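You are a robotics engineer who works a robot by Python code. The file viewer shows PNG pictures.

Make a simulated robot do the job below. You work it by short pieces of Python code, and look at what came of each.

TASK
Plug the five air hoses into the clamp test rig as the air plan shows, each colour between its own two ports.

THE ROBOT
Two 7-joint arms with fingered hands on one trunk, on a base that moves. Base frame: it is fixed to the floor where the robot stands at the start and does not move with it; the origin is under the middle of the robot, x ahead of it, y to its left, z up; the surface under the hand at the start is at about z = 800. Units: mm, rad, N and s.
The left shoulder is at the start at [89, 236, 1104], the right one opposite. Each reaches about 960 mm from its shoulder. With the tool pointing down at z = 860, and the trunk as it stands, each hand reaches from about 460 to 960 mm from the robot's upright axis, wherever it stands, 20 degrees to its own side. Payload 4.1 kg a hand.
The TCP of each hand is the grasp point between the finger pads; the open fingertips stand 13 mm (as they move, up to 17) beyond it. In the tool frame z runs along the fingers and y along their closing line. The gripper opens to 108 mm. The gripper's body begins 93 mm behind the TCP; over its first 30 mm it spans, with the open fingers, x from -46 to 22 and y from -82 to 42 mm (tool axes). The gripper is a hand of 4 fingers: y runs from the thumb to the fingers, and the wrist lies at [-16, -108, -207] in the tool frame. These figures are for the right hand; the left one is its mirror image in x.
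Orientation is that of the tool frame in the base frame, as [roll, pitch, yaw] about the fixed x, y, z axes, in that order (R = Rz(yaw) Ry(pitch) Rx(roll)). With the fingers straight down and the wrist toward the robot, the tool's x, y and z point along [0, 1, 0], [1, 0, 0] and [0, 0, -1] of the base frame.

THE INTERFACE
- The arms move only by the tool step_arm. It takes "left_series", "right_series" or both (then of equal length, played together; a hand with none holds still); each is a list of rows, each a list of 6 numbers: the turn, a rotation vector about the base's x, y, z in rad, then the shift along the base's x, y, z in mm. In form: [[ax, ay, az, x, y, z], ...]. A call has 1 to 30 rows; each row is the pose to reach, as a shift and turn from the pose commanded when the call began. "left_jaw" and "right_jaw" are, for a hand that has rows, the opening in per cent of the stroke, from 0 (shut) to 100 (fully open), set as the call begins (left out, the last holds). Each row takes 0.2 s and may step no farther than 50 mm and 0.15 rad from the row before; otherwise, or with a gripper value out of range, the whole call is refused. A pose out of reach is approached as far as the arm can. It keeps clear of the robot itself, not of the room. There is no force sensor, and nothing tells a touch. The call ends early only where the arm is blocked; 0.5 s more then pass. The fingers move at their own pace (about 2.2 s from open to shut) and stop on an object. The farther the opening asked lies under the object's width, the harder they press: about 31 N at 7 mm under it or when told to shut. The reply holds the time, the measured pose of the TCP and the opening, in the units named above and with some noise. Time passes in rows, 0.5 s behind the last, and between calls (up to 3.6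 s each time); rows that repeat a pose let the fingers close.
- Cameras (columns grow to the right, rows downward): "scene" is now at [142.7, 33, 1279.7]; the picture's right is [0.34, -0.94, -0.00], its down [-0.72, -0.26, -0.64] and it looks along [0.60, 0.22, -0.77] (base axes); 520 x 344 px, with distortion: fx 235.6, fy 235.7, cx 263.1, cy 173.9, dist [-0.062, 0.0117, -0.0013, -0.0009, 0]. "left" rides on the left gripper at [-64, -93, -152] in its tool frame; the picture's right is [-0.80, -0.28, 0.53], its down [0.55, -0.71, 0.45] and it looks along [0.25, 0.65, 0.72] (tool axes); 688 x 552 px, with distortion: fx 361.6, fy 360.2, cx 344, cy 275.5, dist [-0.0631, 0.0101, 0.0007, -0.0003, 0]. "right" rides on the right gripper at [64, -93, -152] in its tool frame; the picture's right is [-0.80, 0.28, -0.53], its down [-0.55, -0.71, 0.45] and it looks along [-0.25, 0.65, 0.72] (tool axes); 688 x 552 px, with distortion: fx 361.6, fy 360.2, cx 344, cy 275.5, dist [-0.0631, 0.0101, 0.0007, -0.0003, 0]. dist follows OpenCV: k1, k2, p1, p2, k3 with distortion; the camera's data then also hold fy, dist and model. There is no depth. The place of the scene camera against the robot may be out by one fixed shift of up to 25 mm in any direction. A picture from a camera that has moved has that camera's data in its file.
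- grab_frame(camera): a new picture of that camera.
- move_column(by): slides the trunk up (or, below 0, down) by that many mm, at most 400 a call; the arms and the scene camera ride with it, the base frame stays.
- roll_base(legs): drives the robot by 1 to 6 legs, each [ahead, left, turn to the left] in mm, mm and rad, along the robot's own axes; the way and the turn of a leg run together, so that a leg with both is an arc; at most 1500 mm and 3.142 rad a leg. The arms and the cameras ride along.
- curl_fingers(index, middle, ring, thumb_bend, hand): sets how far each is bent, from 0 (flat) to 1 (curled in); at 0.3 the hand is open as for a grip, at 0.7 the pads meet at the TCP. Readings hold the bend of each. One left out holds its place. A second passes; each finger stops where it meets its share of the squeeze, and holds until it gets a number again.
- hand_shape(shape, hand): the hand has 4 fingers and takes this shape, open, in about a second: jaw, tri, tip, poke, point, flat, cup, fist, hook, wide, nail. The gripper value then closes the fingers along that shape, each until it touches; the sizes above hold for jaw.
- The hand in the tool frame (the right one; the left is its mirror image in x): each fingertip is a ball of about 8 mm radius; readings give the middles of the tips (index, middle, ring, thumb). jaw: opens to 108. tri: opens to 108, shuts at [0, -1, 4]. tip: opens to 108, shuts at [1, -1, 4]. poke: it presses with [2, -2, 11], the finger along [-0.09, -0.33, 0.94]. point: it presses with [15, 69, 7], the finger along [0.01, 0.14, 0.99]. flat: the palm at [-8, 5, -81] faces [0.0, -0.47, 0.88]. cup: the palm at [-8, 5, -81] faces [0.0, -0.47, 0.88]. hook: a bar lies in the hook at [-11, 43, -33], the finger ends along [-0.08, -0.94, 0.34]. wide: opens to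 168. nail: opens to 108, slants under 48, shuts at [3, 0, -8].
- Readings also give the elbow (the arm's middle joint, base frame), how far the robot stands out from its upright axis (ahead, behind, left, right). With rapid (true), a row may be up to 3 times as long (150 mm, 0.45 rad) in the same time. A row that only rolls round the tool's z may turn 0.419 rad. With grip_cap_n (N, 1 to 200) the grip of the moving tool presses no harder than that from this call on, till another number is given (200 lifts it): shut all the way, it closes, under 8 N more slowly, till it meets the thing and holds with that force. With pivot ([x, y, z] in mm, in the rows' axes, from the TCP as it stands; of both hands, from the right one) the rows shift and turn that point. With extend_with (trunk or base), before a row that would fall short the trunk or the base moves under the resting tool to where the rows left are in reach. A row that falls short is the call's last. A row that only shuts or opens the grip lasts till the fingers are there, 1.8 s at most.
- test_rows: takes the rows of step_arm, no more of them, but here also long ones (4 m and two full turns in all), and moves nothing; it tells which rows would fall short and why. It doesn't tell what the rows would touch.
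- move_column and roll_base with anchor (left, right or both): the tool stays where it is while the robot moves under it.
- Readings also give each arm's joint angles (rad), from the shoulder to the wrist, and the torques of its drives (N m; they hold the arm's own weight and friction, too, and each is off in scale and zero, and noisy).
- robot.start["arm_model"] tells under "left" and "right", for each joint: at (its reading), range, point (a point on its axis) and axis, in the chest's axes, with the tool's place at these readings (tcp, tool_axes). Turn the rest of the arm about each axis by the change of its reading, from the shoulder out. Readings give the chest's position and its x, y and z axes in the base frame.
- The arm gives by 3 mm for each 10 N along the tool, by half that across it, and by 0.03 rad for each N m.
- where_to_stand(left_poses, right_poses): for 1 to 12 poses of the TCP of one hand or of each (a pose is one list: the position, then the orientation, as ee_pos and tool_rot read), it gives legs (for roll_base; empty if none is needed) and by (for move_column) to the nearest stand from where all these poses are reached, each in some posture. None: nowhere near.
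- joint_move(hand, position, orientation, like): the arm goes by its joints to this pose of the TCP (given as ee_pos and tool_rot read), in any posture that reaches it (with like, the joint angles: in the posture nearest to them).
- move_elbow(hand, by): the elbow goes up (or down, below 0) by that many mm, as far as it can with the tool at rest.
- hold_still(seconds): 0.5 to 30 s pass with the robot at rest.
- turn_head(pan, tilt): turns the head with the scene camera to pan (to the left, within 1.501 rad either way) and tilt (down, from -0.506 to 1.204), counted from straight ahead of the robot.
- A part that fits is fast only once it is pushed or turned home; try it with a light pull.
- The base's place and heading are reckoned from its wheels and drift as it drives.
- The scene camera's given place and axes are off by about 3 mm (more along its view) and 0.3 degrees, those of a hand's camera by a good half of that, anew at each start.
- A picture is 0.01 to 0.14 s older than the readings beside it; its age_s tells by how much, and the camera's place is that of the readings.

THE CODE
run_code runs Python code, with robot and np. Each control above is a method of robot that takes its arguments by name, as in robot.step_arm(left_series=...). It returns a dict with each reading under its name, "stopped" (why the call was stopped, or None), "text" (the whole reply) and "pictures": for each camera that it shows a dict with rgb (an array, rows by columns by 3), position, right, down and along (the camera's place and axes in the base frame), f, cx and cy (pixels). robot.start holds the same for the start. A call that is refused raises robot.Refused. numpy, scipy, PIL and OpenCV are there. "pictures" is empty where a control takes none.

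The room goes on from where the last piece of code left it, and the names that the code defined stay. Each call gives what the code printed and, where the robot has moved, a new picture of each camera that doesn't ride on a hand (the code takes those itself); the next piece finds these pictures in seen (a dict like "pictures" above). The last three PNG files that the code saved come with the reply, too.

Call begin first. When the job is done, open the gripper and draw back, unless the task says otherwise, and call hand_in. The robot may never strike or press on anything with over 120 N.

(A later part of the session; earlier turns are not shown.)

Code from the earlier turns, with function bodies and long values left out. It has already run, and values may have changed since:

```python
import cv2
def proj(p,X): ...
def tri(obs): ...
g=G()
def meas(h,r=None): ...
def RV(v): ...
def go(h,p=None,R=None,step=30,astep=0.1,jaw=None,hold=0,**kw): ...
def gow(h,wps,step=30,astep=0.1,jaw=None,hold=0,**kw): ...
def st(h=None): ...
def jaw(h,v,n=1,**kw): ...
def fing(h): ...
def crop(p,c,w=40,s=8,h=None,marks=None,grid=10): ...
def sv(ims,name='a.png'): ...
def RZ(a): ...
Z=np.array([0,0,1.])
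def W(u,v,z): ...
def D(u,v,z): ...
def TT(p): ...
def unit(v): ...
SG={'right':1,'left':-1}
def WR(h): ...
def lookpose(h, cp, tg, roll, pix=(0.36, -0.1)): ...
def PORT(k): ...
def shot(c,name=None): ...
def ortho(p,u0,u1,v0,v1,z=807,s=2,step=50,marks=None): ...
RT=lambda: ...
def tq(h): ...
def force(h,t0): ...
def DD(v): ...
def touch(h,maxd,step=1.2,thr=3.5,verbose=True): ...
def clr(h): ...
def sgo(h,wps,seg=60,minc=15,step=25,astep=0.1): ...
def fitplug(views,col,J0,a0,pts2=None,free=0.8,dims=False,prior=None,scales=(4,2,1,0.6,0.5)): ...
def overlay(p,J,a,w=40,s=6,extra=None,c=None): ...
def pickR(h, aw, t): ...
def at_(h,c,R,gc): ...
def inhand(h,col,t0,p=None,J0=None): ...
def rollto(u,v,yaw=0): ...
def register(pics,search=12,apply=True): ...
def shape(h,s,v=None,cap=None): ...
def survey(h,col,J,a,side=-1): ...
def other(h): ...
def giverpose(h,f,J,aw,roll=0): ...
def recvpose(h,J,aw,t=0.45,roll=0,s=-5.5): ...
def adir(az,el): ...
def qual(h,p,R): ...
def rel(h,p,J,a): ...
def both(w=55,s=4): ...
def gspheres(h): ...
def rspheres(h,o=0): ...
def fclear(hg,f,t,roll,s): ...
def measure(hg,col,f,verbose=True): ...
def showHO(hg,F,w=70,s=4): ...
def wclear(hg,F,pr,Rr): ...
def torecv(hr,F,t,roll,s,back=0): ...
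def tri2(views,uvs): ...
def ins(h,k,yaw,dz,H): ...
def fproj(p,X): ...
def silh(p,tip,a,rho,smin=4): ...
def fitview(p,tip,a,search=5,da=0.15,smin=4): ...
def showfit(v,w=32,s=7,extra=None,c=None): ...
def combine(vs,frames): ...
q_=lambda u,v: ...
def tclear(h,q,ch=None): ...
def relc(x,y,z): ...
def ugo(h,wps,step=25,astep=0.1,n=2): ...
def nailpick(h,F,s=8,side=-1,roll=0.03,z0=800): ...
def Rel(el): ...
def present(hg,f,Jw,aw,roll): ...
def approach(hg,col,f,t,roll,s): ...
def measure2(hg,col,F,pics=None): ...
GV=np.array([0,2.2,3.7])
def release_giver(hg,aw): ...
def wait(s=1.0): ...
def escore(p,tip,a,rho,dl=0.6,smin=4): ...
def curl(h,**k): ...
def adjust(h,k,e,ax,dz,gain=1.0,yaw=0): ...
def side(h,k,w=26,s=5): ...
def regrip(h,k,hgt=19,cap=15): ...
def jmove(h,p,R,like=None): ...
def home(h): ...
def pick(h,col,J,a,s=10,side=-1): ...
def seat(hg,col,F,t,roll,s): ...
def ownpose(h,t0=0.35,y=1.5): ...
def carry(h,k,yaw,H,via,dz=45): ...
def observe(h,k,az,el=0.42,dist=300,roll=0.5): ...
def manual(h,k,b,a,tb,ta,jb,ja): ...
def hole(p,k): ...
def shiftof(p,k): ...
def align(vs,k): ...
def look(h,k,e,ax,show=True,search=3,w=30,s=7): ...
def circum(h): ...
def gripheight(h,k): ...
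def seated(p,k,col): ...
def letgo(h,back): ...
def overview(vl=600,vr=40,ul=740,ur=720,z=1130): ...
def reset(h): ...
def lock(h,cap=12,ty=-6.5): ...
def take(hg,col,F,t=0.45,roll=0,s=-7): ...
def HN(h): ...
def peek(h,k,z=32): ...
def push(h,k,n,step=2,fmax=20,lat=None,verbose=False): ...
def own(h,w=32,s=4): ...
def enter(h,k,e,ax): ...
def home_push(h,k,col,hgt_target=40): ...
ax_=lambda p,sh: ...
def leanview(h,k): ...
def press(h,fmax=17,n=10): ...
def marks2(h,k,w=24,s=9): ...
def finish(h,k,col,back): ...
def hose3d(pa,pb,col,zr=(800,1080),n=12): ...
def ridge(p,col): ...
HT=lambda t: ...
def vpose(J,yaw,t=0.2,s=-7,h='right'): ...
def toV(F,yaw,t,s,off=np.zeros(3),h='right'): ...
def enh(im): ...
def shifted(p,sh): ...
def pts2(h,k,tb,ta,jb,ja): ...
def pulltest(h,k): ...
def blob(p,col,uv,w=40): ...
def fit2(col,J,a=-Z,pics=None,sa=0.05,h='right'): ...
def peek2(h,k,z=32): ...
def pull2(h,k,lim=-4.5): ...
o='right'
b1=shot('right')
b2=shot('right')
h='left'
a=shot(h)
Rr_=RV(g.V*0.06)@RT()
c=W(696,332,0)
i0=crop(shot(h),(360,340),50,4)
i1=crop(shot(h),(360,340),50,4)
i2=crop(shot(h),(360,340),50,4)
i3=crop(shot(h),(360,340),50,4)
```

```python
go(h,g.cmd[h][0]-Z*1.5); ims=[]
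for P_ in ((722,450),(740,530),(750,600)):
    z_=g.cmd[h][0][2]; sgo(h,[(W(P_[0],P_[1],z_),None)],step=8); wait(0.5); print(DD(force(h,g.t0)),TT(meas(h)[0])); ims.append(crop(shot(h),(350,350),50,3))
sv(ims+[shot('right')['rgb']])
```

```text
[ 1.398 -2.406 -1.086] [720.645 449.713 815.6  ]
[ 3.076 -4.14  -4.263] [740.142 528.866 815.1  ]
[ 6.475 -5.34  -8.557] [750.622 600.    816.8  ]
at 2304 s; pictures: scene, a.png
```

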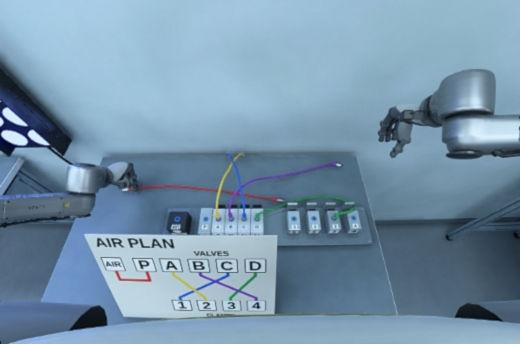

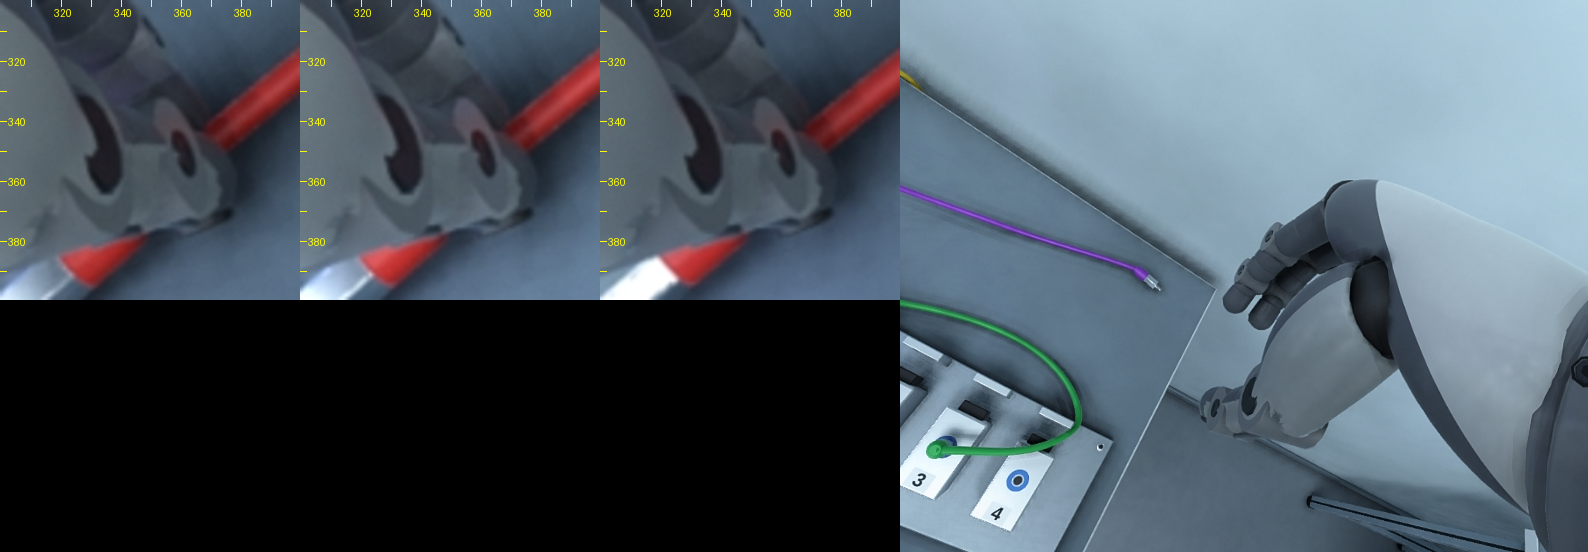

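```python
sgo(h,[(W(755,672,g.cmd[h][0][2]),None)],step=8); wait(0.3); jaw(h,22,3); wait(0.3)
sgo(h,[(g.cmd[h][0]+Z*40,None),(W(740,640,1100),None)],step=15)
o='right'; shape(o,'tip',20,15)
print(sgo(o,[(W(690,-160,1000),RT())])); wait(1); b1=shot(o)
print(sgo(o,[(W(780,-160,1000),RT())])); wait(1); b2=shot(o)
P_=hose3d(b1,b2,'green',n=20,zr=(800,960)); P_=P_[P_[:,3]<45]; print(np.round(P_[np.argsort(P_[:,1])]))
sv([shot(h)['rgb'],ortho(b1,560,910,-260,100,z=805,s=1.7)])
```

```text
True
True
[[ 681. -168.  816.   21.]
 [ 690. -159.  809.   21.]
 [ 697. -148.  806.   19.]
 [ 703. -136.  803.   18.]
 [ 707. -123.  802.   18.]
 [ 710. -111.  799.   17.]
 [ 712.  -98.  801.   16.]
 [ 713.  -85.  802.   17.]
 [ 713.  -72.  801.   17.]
 [ 712.  -59.  804.   16.]
 [ 710.  -47.  805.   17.]
 [ 708.  -34.  803.   18.]
 [ 705.  -23.  809.   18.]]
at 2327 s; pictures: scene, a.png
```

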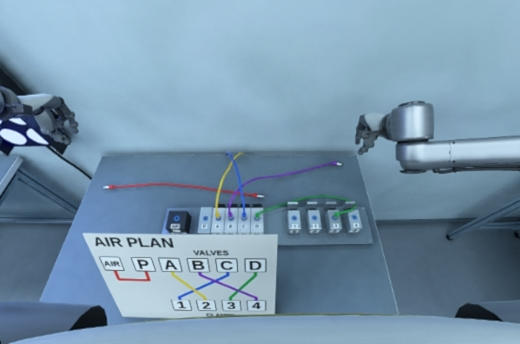

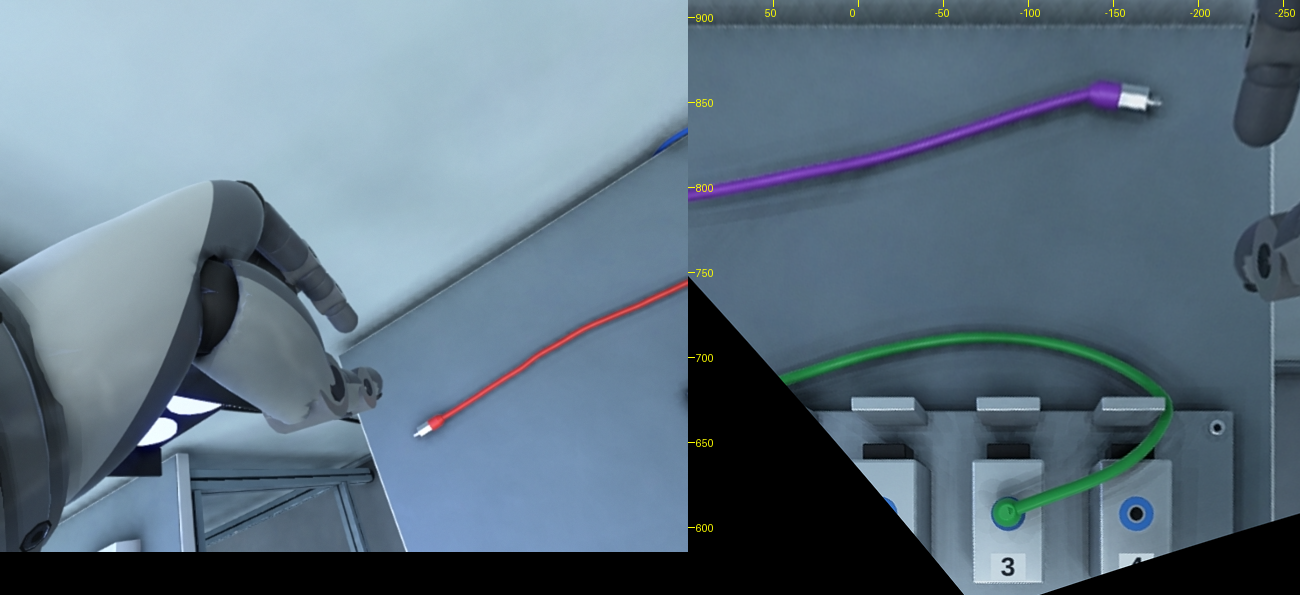

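```python
print(sgo(o,[(W(660,-215,985),RT())])); wait(1); b1=shot(o)
print(sgo(o,[(W(715,-170,985),RT())])); wait(1); b2=shot(o)
P_=hose3d(b1,b2,'green',n=14,zr=(800,960)); P_=P_[(P_[:,3]<45)&(P_[:,0]<700)]; print(np.round(P_[np.argsort(P_[:,0])]))
sv([b1['rgb'],b2['rgb']])
```

```text
True
True
[[ 607.  -91.  893.   24.]
 [ 610.  -94.  884.   22.]
 [ 611. -101.  887.   13.]
 [ 613. -106.  887.   13.]
 [ 615. -112.  884.   13.]
 [ 617. -117.  882.   13.]
 [ 619. -123.  879.   13.]
 [ 622. -129.  877.   15.]
 [ 625. -136.  874.   14.]
 [ 628. -142.  869.   15.]
 [ 633. -150.  866.   15.]
 [ 641. -159.  862.   16.]
 [ 650. -167.  853.   17.]
 [ 659. -173.  848.   15.]
 [ 695.   10.  813.   26.]
 [ 698.    5.  808.   26.]]
at 2334 s; pictures: scene, a.png
```

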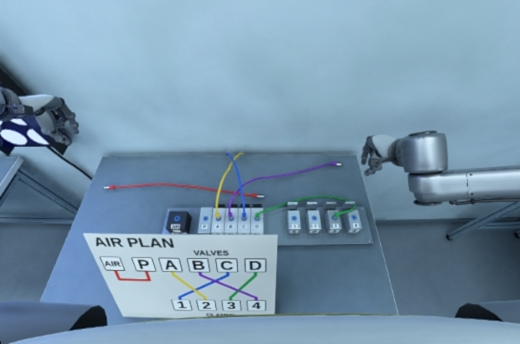

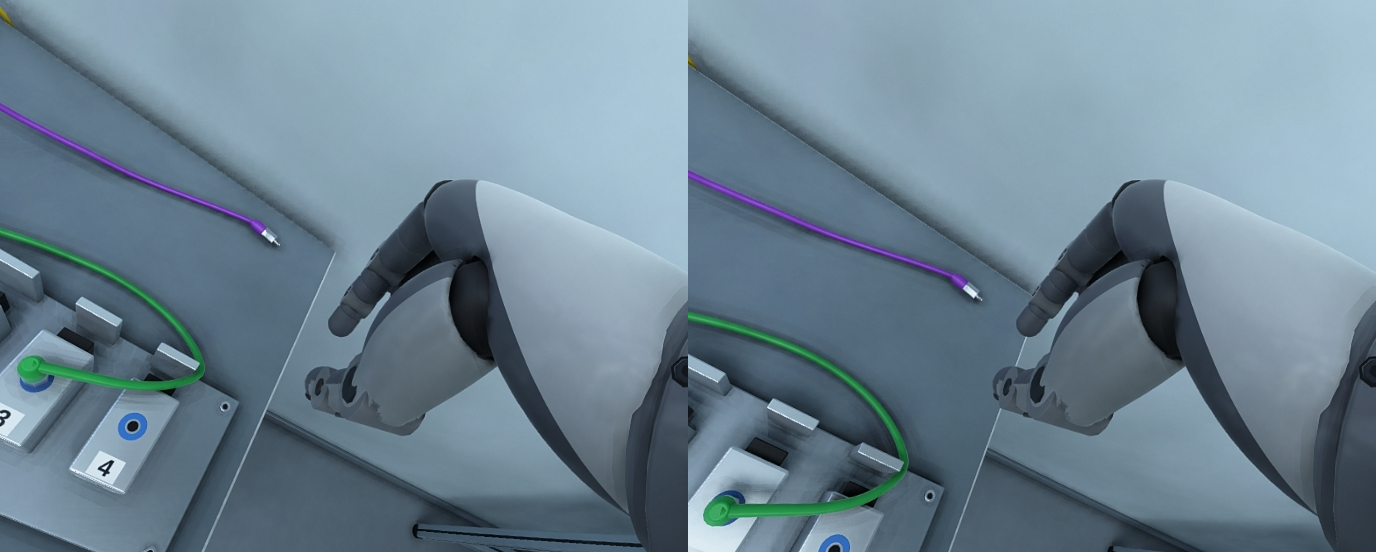

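```python
def zmatch(pa,pb,u0,u1,v0,v1,zs):
    out=[]
    for z in zs:
        A=ortho(pa,u0,u1,v0,v1,z=z,s=2,step=0).astype(float).mean(2); B=ortho(pb,u0,u1,v0,v1,z=z,s=2,step=0).astype(float).mean(2)
        out.append(np.corrcoef(A.ravel(),B.ravel())[0,1])
    return zs[int(np.argmax(out))],round(max(out),2)
print('stop',zmatch(b1,b2,654,668,-112,-70,np.arange(820,870)))
print('jaw',zmatch(b1,b2,632,648,-108,-74,np.arange(820,870)))
sv([ortho(b,600,720,-200,-60,z=z,s=3.2,step=20) for b in (b1,b2) for z in (848,862)])
```

```text
stop (np.int64(853), np.float64(0.84))
jaw (np.int64(856), np.float64(0.93))
at 2334 s; pictures: a.png
```

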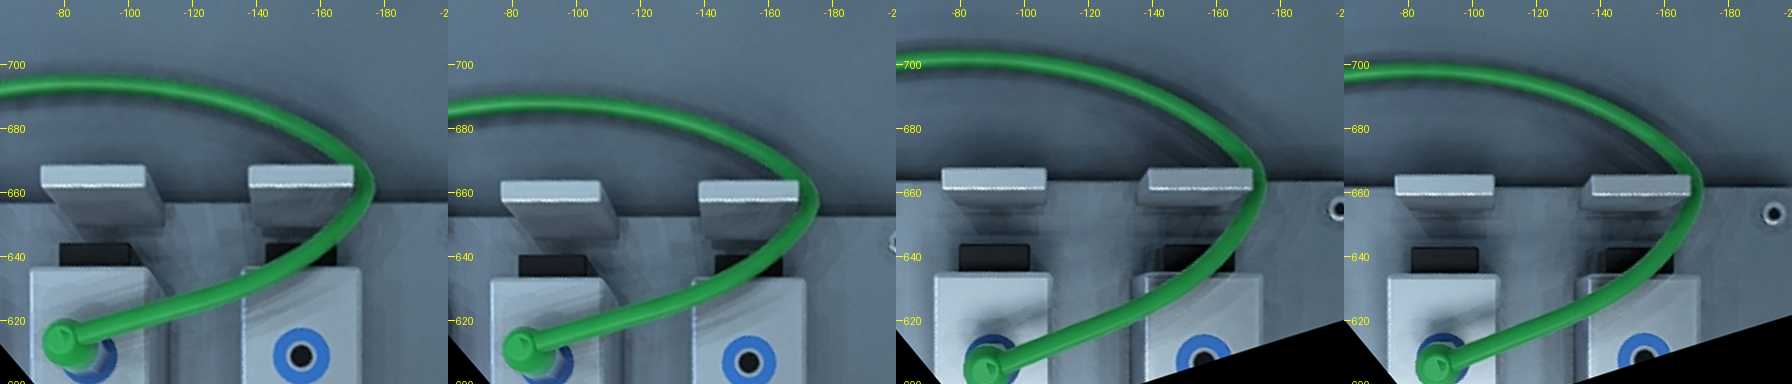

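```python
h='right'; jaw(h,16,3,grip_cap_n=8)
P3=PORT('3')*[1,1,0]; c0=W(625.5,-136,0)*[1,1,0]; Rq=RZ(0.45)@RT()
print(sgo(h,[(c0+Z*930,Rq),(c0+Z*877.5,Rq)],step=8)); wait(0.8); i0=crop(shot(h),(320,340),60,3)
jaw(h,0,5,grip_cap_n=8); wait(0.6); fing(h); i1=crop(shot(h),(320,340),60,3)
r0=c0-P3
def arc(a,z,k_=0.9): return (P3+RZ(a)@r0*k_+Z*z,RZ(a)@Rq)
g.t0=tq(h); gow(h,[arc(0,903,1.0)],step=5); wait(0.6); fing(h); i2=cv2.resize(shot(h)['rgb'],None,fx=.65,fy=.65); print(DD(force(h,g.t0)))
sv([i0,i1,i2])
```

```text
True
right tip 0.0 [0.66, 1.0, 1.0, 0.7] [[2.6, 6.3, 4.5], [-8.6, -3.4, -62.6], [-27.0, -4.2, -70.9], [0.9, -9.2, 4.4]]
right tip 0.0 [0.66, 1.0, 1.0, 0.7] [[2.6, 6.3, 4.5], [-8.6, -3.4, -62.6], [-27.0, -4.2, -70.9], [0.9, -9.2, 4.4]]
[-1.017 -2.119  0.782]
at 2347 s; pictures: scene, a.png
```

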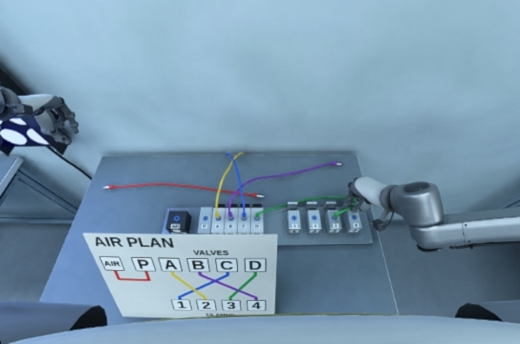

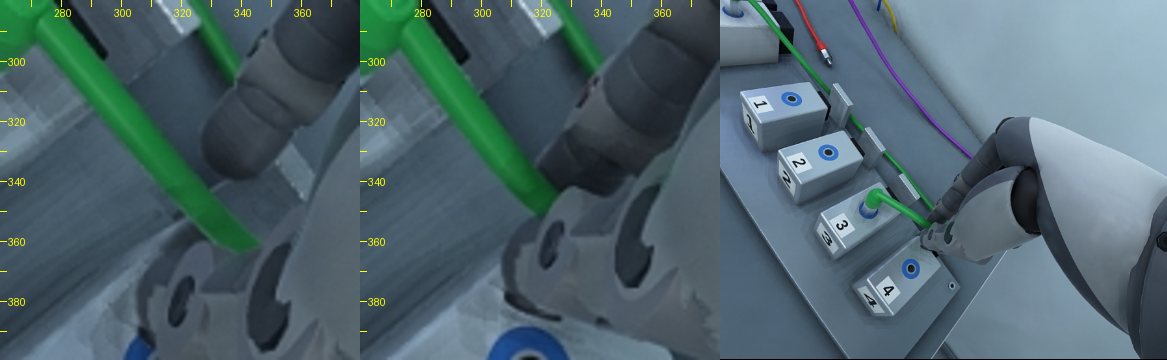

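```python
gow(h,[arc(a,906,1.0) for a in (0.3,0.6,0.9,1.2)],step=5,astep=0.06); wait(1); s1=shot('scene'); fing(h)
gow(h,[arc(1.25,895,1.0)],step=5); jaw(h,22,4); wait(1)
sgo(h,[(g.cmd[h][0]+Z*50,None),(W(690,-170,1030),RZ(0.3)@RT())],step=12); wait(1); b=shot(h)
sv([crop(s1,(310,190),70,3),b['rgb']])
```

```text
right tip 0.0 [0.66, 1.0, 1.0, 0.7] [[2.6, 6.3, 4.5], [-8.6, -3.4, -62.6], [-27.0, -4.2, -70.9], [0.9, -9.2, 4.4]]
at 2363 s; pictures: scene, a.png
```

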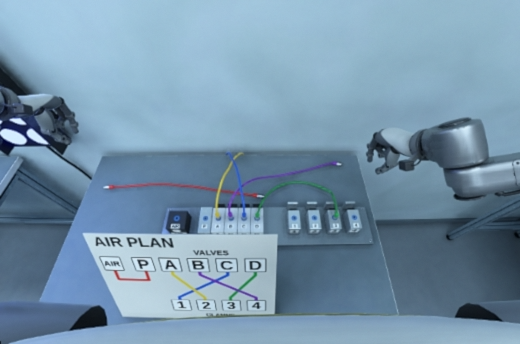

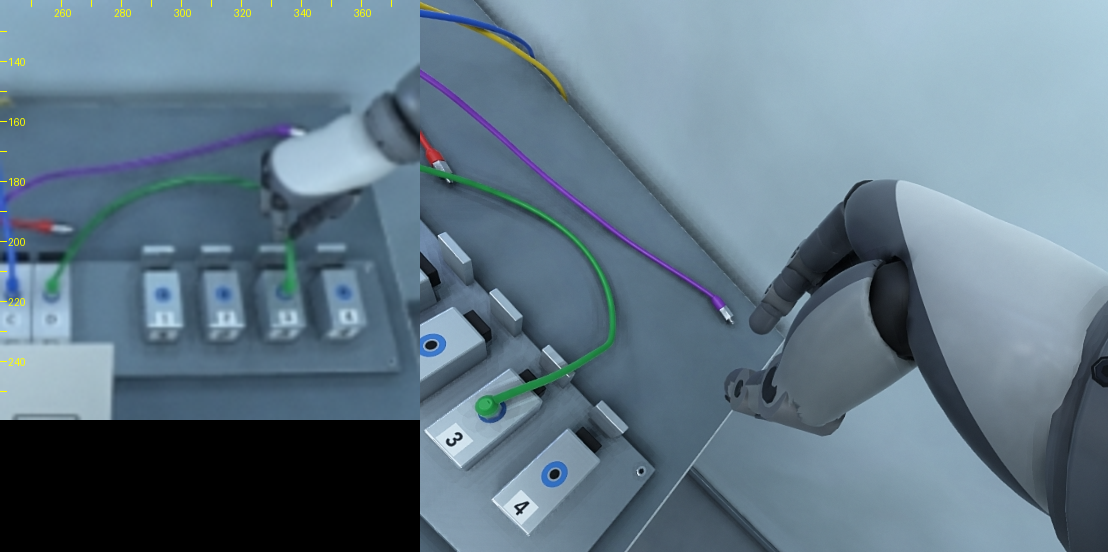

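```python
o='right'; sgo(o,[(W(690,-330,1090),RT())]); shape(o,'jaw',40)
h='left'; jaw(h,17,3,grip_cap_n=12); Rl_=RZ(0.25)@RT()
print(qual(h,W(803,32,815),Rl_))
print(sgo(h,[(W(730,330,1120),RT()),(W(720,70,1020),Rl_)])); wait(1); a1=shot(h)
print(sgo(h,[(W(803,60,930),Rl_)])); wait(1); a2=shot(h); print(clr(h))
for col in ('purple','green'):
    P_=hose3d(a2,a1,col,n=18,zr=(800,960)); P_=P_[(P_[:,3]<45)]; print(np.round(P_[np.argsort(P_[:,1])]))
sv([a1['rgb'],a2['rgb']])
```

```text
m 0.38 clr [114.  55.] q [ 1.11  0.11 -1.88  1.23  0.53 -1.2   2.15]
True
True
[170.  60.]
[[822. -13. 796.  44.]
 [815.   5. 801.  43.]
 [812.  15. 802.  43.]
 [808.  24. 806.  40.]
 [805.  33. 808.  44.]
 [801.  42. 811.  41.]
 [798.  52. 812.  40.]
 [794.  61. 815.  41.]
 [791.  71. 818.  41.]
 [787.  78. 823.  40.]
 [783.  86. 827.  41.]
 [779.  95. 832.  40.]
 [775. 103. 835.  40.]
 [771. 111. 840.  35.]
 [766. 116. 847.  36.]
 [763. 125. 850.  39.]
 [758. 126. 862.  24.]
 [716. 174. 903.  41.]
 [720. 183. 888.  44.]
 [729. 186. 868.  34.]]
[[745. -74. 809.  29.]
 [748. -69. 810.  27.]
 [751. -63. 809.  28.]
 [755. -58. 807.  28.]
 [759. -52. 804.  27.]
 [762. -46. 802.  25.]
 [766. -38. 800.  24.]
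 [768. -29. 802.  25.]
 [771. -19. 798.  26.]
 [773.  -5. 798.  26.]
 [773.   6. 799.  28.]
 [773.  18. 799.  30.]
 [772.  29. 798.  29.]
 [769.  38. 800.  32.]
 [766.  49. 799.  34.]
 [763.  58. 800.  41.]
 [758.  66. 805.  38.]
 [754.  74. 805.  42.]]
at 2389 s; pictures: scene, a.png
```

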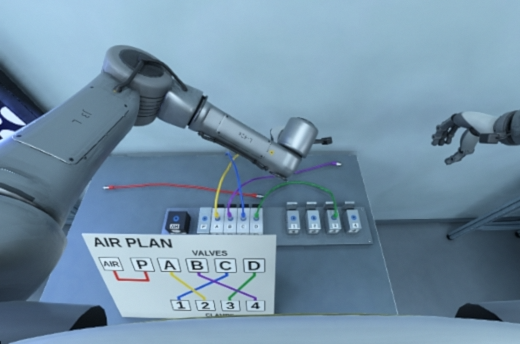

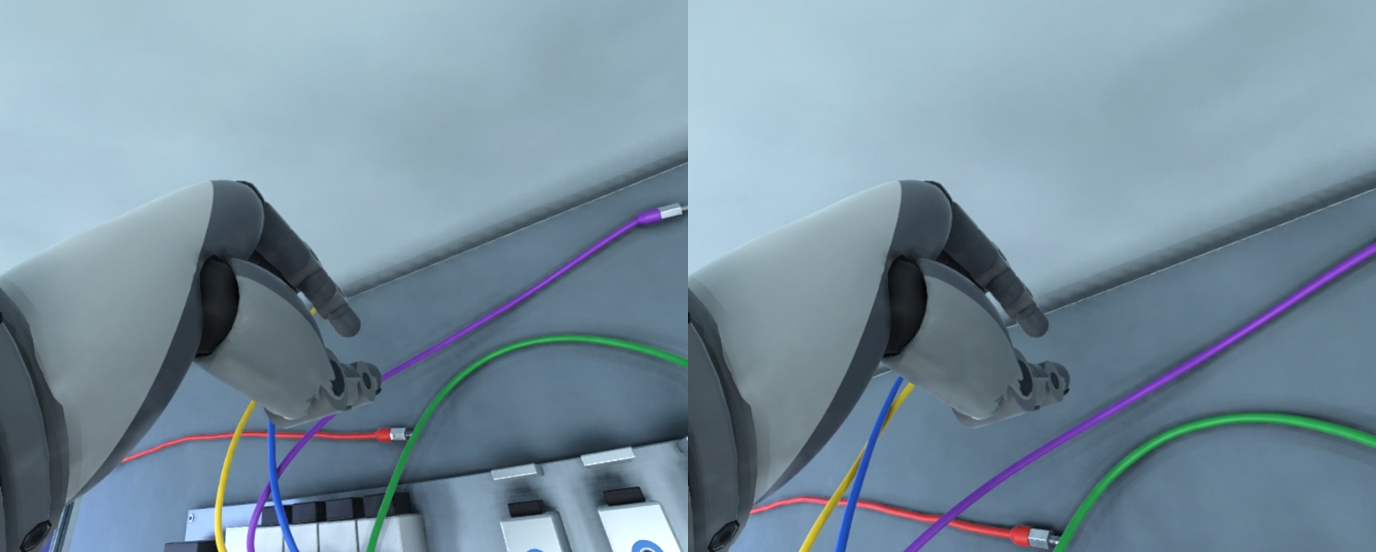

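```python
Rl_=RZ(0.33)@RT(); c=W(800.5,38,0)*[1,1,0]
print(sgo(h,[(c+Z*860,Rl_),(c+Z*818,Rl_)],step=8)); wait(0.8); i0=crop(shot(h),(365,340),55,3)
jaw(h,0,5,grip_cap_n=12); wait(0.7); fing(h); i1=crop(shot(h),(365,340),55,3)
sgo(h,[(W(790,38,850),None)],step=6); wait(0.5); fing(h); i2=crop(shot(h),(365,340),55,3); sv([i0,i1,i2])
```

```text
True
left tip 0.1 [0.67, 1.0, 1.0, 0.7] [[-0.5, 7.2, 4.5], [8.9, -3.4, -62.7], [26.2, -3.2, -71.2], [-1.0, -11.9, 5.0]]
left tip 0.1 [0.66, 1.0, 1.0, 0.7] [[-0.5, 7.2, 4.5], [8.9, -3.4, -62.7], [26.2, -3.2, -71.2], [-1.0, -11.9, 5.0]]
at 2399 s; pictures: scene, a.png
```

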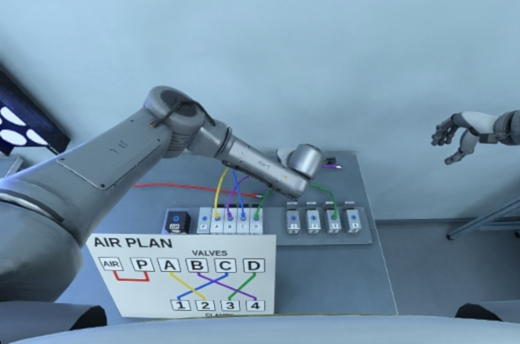

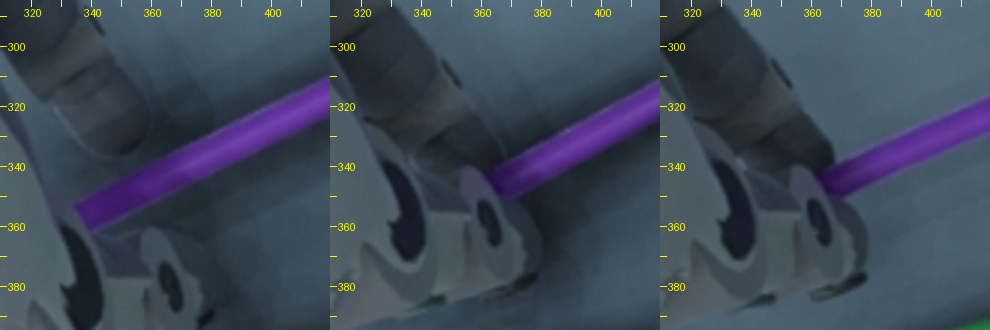

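```python
Rh=RZ(0.1)@RV(g.U*0.15)@RT(); print(DD(Rh[:,2]))
if Rh[:,2]@g.V>0: Rh=RZ(0.1)@RV(g.U*-0.15)@RT()
print(sgo(h,[(W(745,20,980),None),(W(672,-12,1040),Rh)],step=8,astep=0.05)); fing(h); st(h)
o='right'; YAW=2.9; T_=0.1
wps=[vpose(W(680,-330+60*s_,1090-40*s_),YAW*s_,T_*s_,h=o) for s_ in (0.25,0.5,0.75,1)]
print(sgo(o,wps,step=20)); wait(1); st(o); print(clr(o))
a=shot('left'); b=shot('right'); sv([a['rgb'],b['rgb']])
```

```text
[-0.015  0.149 -0.989]
True
left tip 0.1 [0.66, 1.0, 1.0, 0.7] [[-0.5, 7.2, 4.5], [8.9, -3.4, -62.7], [26.2, -3.2, -71.2], [-1.3, -9.4, 5.1]]
left [ 662.8  -89.1 1039.7] [-3.135  0.149  1.551] w 0.1 q [ 1.461  0.304 -1.766  2.107  0.641 -1.564  2.428] elb [698.9, 261.2, 1338.6] err [-1.219 -1.051 -0.3  ] [ 0.001  0.006 -0.003]
True
right [ 643.3 -346.5 1059.9] [ 3.135  0.102 -1.928] w 42.1 q [ 1.414  1.293 -1.716  1.772  2.232 -1.471 -2.382] elb [457.5, -476.7, 1443.2] err [-0.152 -0.189 -0.782] [0.004 0.005 0.003]
[372.  74.]
at 2424 s; pictures: scene, a.png
```

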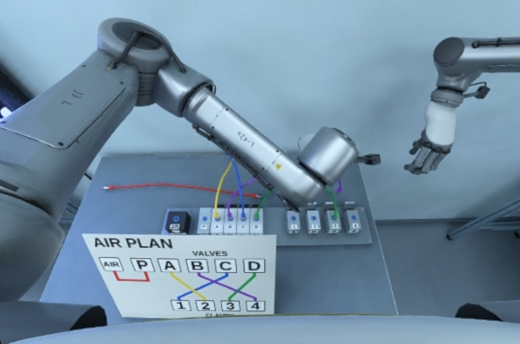

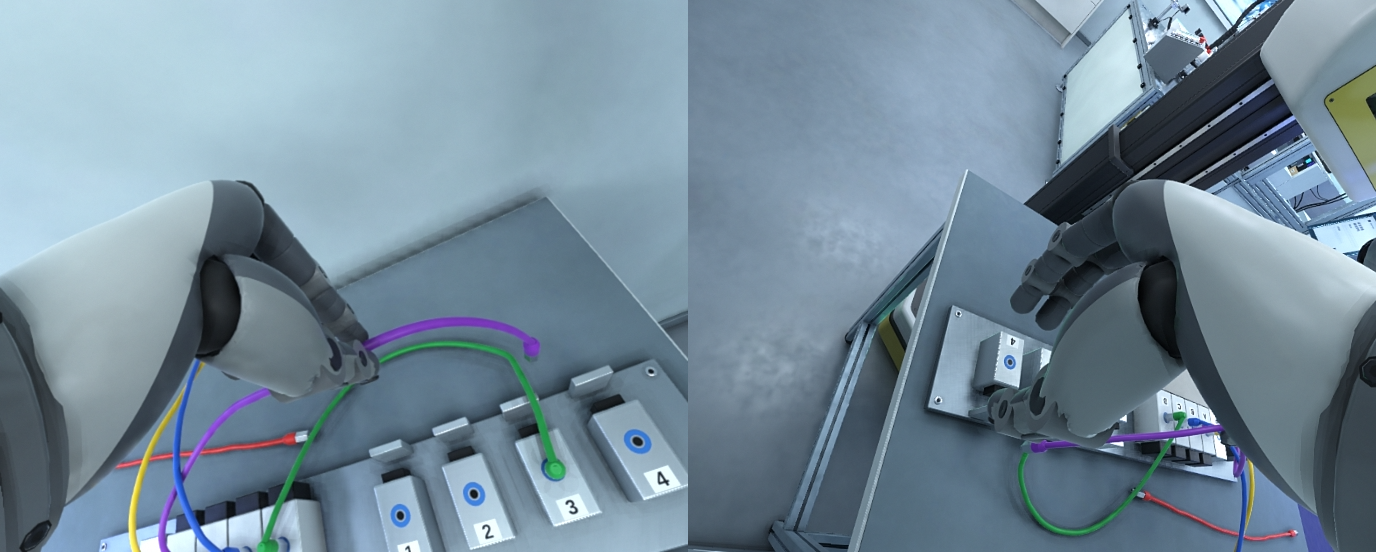

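```python
X,r_=tri([(a,(532,348)),(b,(1036-688,446))]); print(TT(X),r_)
P_=hose3d(a,b,'purple',n=15,zr=(880,1080)); print(np.round(P_[np.argsort(P_[:,1])][:8]))
h='right'; J0=X-Z*8
print(sgo(h,[vpose(J0+D(10,-50,60),YAW,T_,h=h)],step=12)); wait(1.2); print(clr(h))
def findplug(h,col,J0,w=40):
    pics=[shot(h),shot(other(h))]
    u1,u2=[blob(p,col,proj(p,J0+Z*7)[0],w) for p in pics]
    X,r_=tri([(pics[0],u1[0]),(pics[1],u2[0])]); print(u1,u2,TT(X),r_)
    F=fit2(col,X-Z*7,pics=pics); print(TT(F['J']),DD(F['a']),DD(F['o'][1]),F['n'])
    sv([enh(overlay(p,F['J']+o_,F['a'],35,6)) for p,o_ in zip(F['pics'],F['o'])]+[pics[0]['rgb']]); return F
F=findplug(h,'purple',J0,25)
```

```text
[ 692.642 -117.984  882.2  ] [array([-0., -0.]), array([-0., -0.])]
[[ 694. -117.  892.   22.]
 [ 692. -109.  921.    8.]
 [ 687.  -94.  963.    8.]
 [ 686.  -85.  976.   10.]
 [ 685.  -78.  988.   10.]
 [ 683.  -69.  998.   10.]
 [ 682.  -62. 1009.    8.]
 [ 680.  -54. 1017.    9.]]
True
[298.  51.]
(array([339, 378]), np.float64(6.478658459411682)) (array([531, 346]), np.float64(7.835700724539567)) [ 693.095 -118.668  883.48 ] [array([0.9, 1.6]), array([1.6, 0.7])]
[ 692.143 -117.72   880.489] [ 0.031 -0.021 -0.999] [0.886 0.351 0.022] [48, 51]
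at 2430 s; pictures: scene, a.png
```

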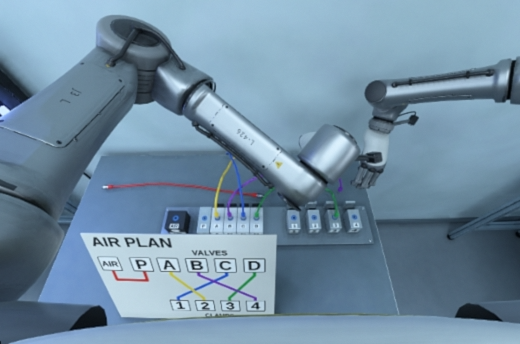

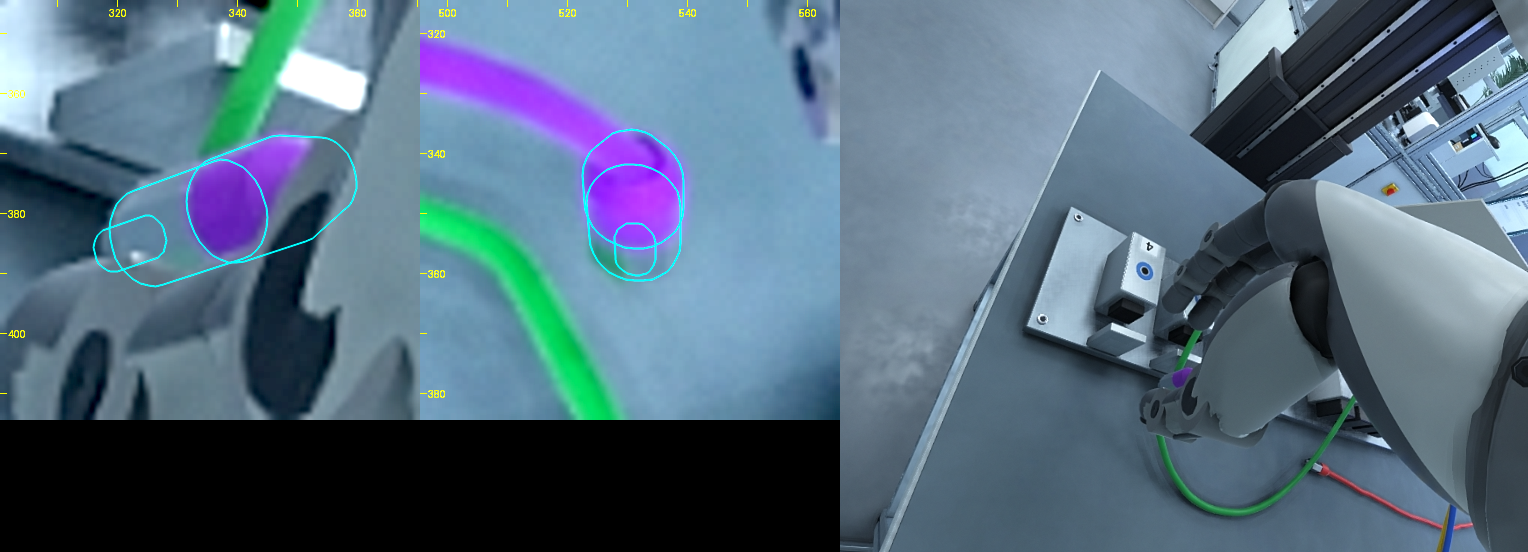

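```python
o='left'; go(h,g.cmd[h][0]+D(0,0,25)); go(o,g.cmd[o][0]+D(-5,5,25),step=5); wait(1.5)
T_=0.3; J0=F['J']+D(-5,5,25)
print(sgo(h,[vpose(J0+D(14,-40,45),YAW,T_,h=h)],step=10)); wait(1.5)
F=findplug(h,'purple',J0,25)
```

```text
True
(array([329, 360]), np.float64(9.1655324140397)) (array([531, 345]), np.float64(7.834397317804138)) [ 685.95  -111.221  914.75 ] [array([-0., -0.]), array([-0., -0.])]
[ 686.401 -112.052  906.077] [ 0.013 -0.014 -1.   ] [0.924 0.556 0.031] [82, 51]
at 2436 s; pictures: scene, a.png
```

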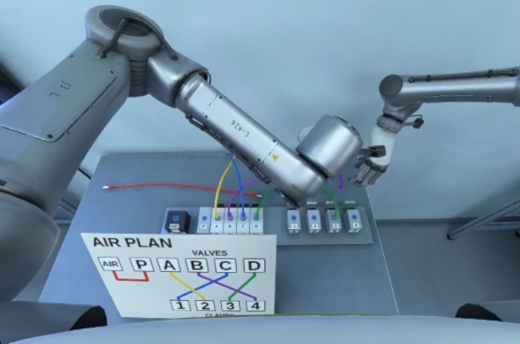

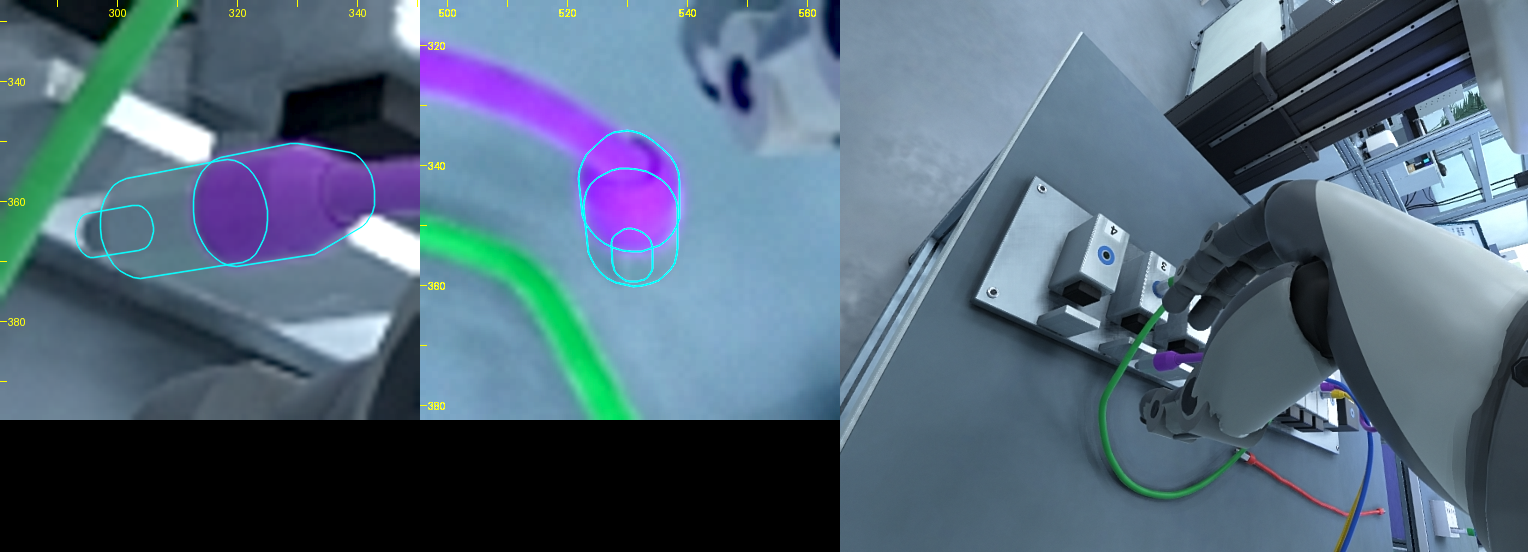

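```python
def grab(h,col,F,yaw,t,s=-8):
    p,R=toV(F,yaw,t,s,h=h); away=-R[:,0]*-SG[h]*[1,1,0]
    gow(h,[(p+unit(away)*16+Z*16,R),(p,R)],step=6); jaw(h,30,3); wait(1.2)
    pb=shot(h); d=unit(F['J']-pb['position'])
    F1=fitplug([pb],col,F['J'],-Z,prior=lambda J_,a_:[a_[0]/.03,a_[1]/.03,(J_-F['J'])@d/0.25])
    e=rel(h,pb,F1['J']-Z*s,F1['a'])[0]-GV; print('error',e,F1['n']); i0=enh(overlay(pb,F1['J'],F1['a'],40,5))
    if np.linalg.norm(e)>7 or F1['n'][0]<70: print('not closed'); sv([i0,pb['rgb']]); return False
    if np.linalg.norm(e)>1: go(h,g.cmd[h][0]+g.cmd[h][1]@e*0.9); wait(1)
    i1=enh(own(h,40,5)); jaw(h,0,8,grip_cap_n=6); wait(1.2); fing(h); sv([i0,i1,enh(own(h,40,5))]); return True
print(grab(h,'purple',F,YAW,T_))
```

```text
error [ 0.132 -0.117  0.076] [105]
right jaw 3.9 [0.69, 0.7, 0.71, 0.68] [[8.9, 8.4, 4.5], [-9.8, 7.9, 3.4], [-27.3, 2.9, 0.7], [1.0, -10.5, 2.3]]
True
at 2446 s; pictures: scene, a.png
```

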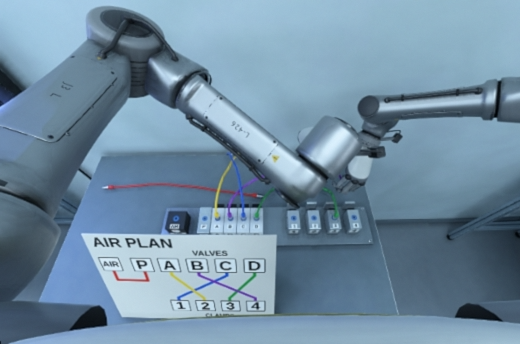

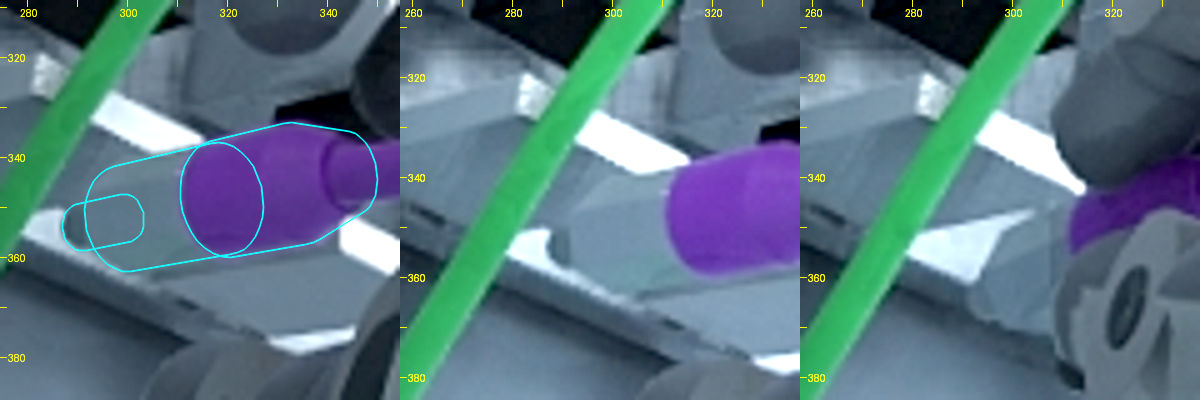

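```python
jaw(h,0,3,grip_cap_n=11); wait(0.5); fing(h); i0=enh(own(h,40,5))
o='left'; jaw(o,34,5); wait(0.4)
print(sgo(o,[(g.cmd[o][0]+D(5,15,55),None),(W(710,130,1140),None)],step=12)); wait(0.3); fing(h)
k='4'; p,R=vpose(PORT(k)+Z*(25+32),2.55,0.05,-8,h=h); print(qual(h,p,R))
print(sgo(h,[(g.cmd[h][0]+D(0,-15,45),None),(p+D(15,0,30),R),(p,R)],step=8,astep=0.05)); st(h); print(clr(h)); fing(h)
shape(o,'nail',22,5)
c=PORT(k)+Z*15; p,R=lookpose(o,c+adir(1.15,0.5)*320,c,0.6,pix=(0.45,-0.1)); print(np.round(TT(p)),qual(o,p,R))
print(sgo(o,[(p+D(-10,70,90),R),(p+Z*10,R)],step=15)); wait(1.2); print(clr(o)); peek2(h,k,35)
```

```text
right jaw 3.9 [0.7, 0.7, 0.71, 0.68] [[8.9, 8.4, 4.5], [-9.8, 7.9, 3.4], [-27.3, 2.9, 0.7], [1.4, -9.7, 1.9]]
True
right jaw 2.3 [0.69, 0.7, 0.71, 0.68] [[9.5, 7.6, 6.2], [-9.8, 7.9, 3.4], [-26.5, 1.9, 0.9], [1.2, -9.1, 3.2]]
m 0.55 clr [239. 155.] q [ 1.26  1.11 -1.86  1.96  2.1  -0.9  -1.9 ]
True
right [ 583.9 -220.9  929.7] [ 3.138  0.051 -2.279] w 2.3 q [ 1.244  1.136 -1.824  1.99   2.077 -0.918 -1.88 ] elb [488.8, -457.7, 1377.5] err [-0.137  1.458 -1.495] [0.003 0.002 0.002]
[238. 160.]
right jaw 2.3 [0.69, 0.7, 0.71, 0.68] [[9.5, 7.6, 6.2], [-9.8, 7.9, 3.4], [-26.5, 1.9, 0.9], [1.2, -9.1, 3.2]]
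[734. -78. 976.] m 0.14 clr [96. 65.] q [ 0.96  0.28 -1.35  1.03 -0.64  0.81  0.96]
True
[125.  71.]
at 2479 s; pictures: scene, a.png, b.png
```

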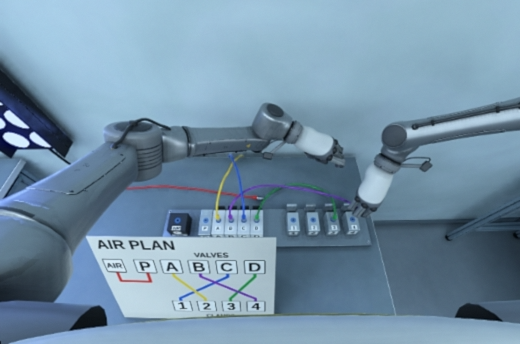

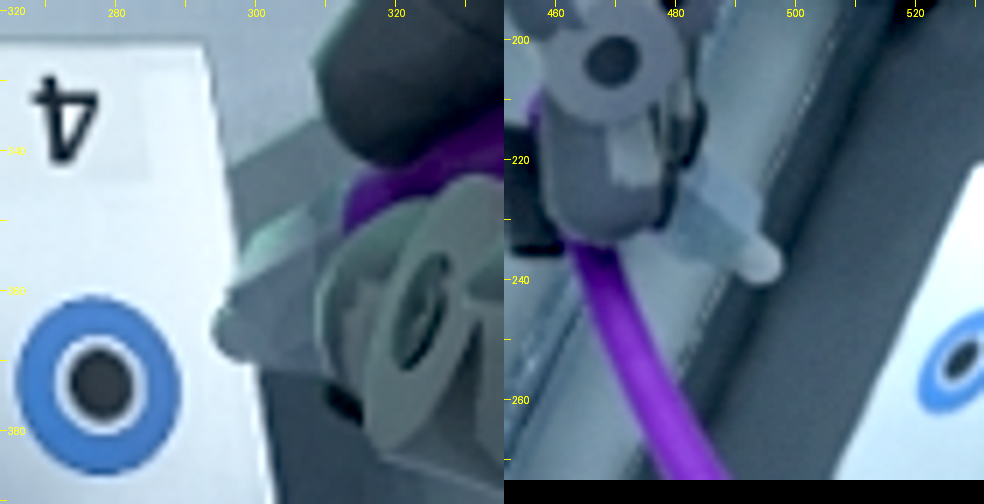

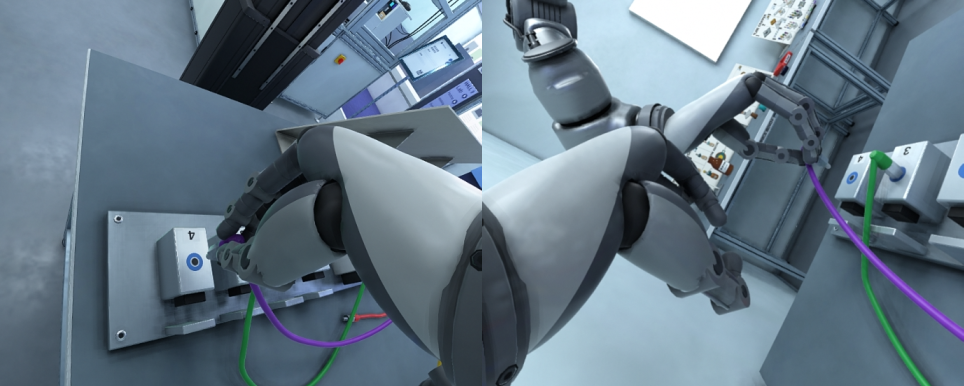

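```python
tp,ax,b_,a_=pts2(h,k,(295.3,367.3),(497,239.3),(320.5,351.5),(475.5,223))
sv([enh(overlay(b_,tp-ax*25,ax,30,7)),enh(overlay(a_,tp-ax*25,ax,30,7))],'b.png')
e,ax=adjust(h,k,tp-PORT(k),ax,7,0.9); sv([enh(i) for i in marks2(h,k)]); fing(h)
```

```text
tip [ 2.571 -3.521 29.33 ] [array([ 0. , -0.1]), array([-0. ,  0.1])] axis [ 0.073 -0.087 -0.994] [array([-0.3,  1.3]), array([ 0.2, -0.9])] len 24.794945024202374
in tool [ 2.267 -1.684 38.048] [ 0.082 -0.112  0.99 ]
right jaw 2.3 [0.69, 0.7, 0.71, 0.68] [[9.5, 7.6, 6.2], [-9.8, 7.9, 3.4], [-26.5, 1.9, 0.9], [1.2, -9.1, 3.2]]
at 2481 s; pictures: scene, b.png, a.png
```

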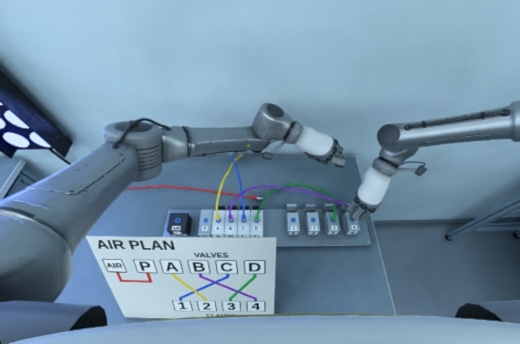

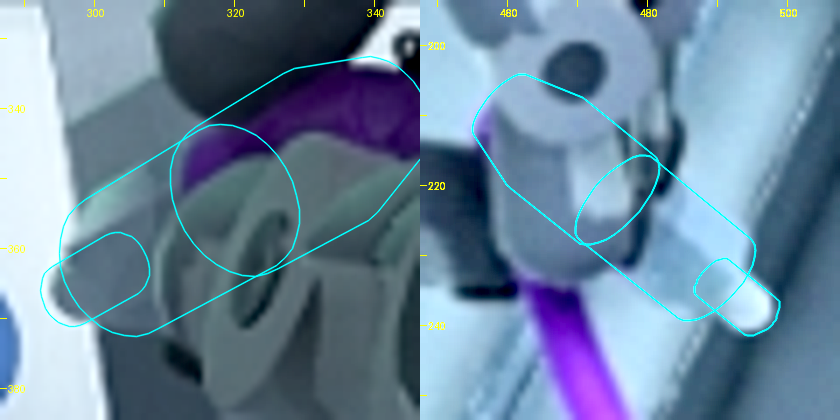

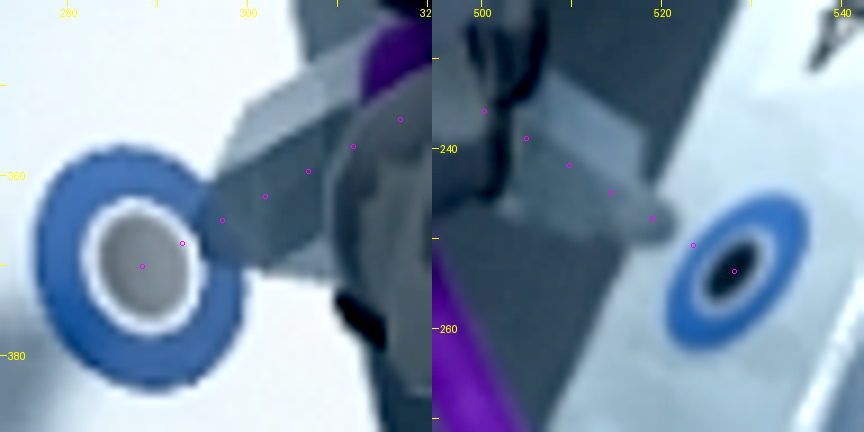

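```python
go(h,g.cmd[h][0]-Z*3); g.t0=None; ims=push(h,k,8,2,fmax=6.5); fing(h); m=[enh(i) for i in marks2(h,k,24,7)]; print(DD(force(h,g.t0)))
sv(m)
```

```text
(z,F) [(904.2, -0.0), (901.2, -0.5), (899.9, 0.6), (898.6, 2.6), (898.4, 4.3), (896.0, 7.5)]
right jaw 2.6 [0.69, 0.7, 0.71, 0.68] [[9.4, 7.7, 3.5], [-9.8, 7.9, 3.4], [-26.5, 1.9, 0.9], [1.2, -9.1, 3.2]]
[-0.253 -0.226  7.46 ]
at 2491 s; pictures: scene, a.png
```

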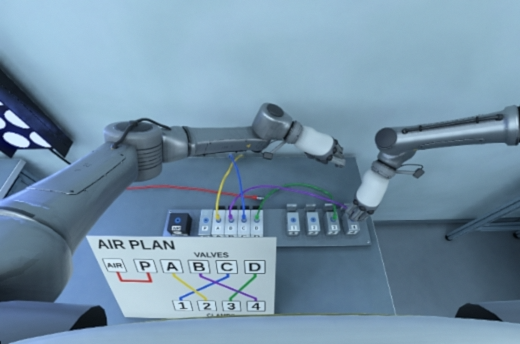

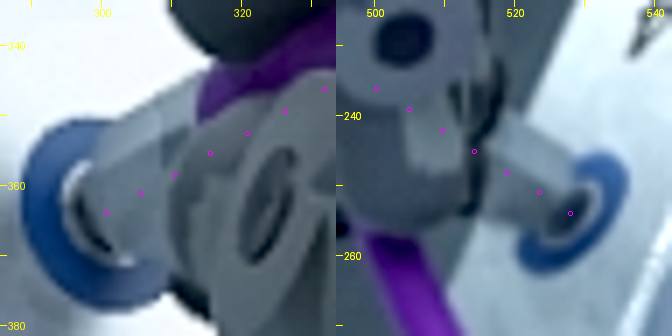

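```python
press(h,16,7); fing(h); sv([enh(i) for i in marks2(h,k,24,7)]+[side(h,k,30,5)])
```

```text
(dz,F) [(0.6, 7.9), (0.5, 10.9), (0.5, 12.5), (4.3, 11.0), (2.1, 9.5), (1.3, 9.3), (-0.9, 12.2)]
right jaw 3.3 [0.7, 0.7, 0.71, 0.68] [[9.4, 7.7, 3.5], [-10.1, 7.3, 3.5], [-26.5, 1.9, 0.9], [1.2, -9.0, 1.9]]
at 2501 s; pictures: scene, a.png
```

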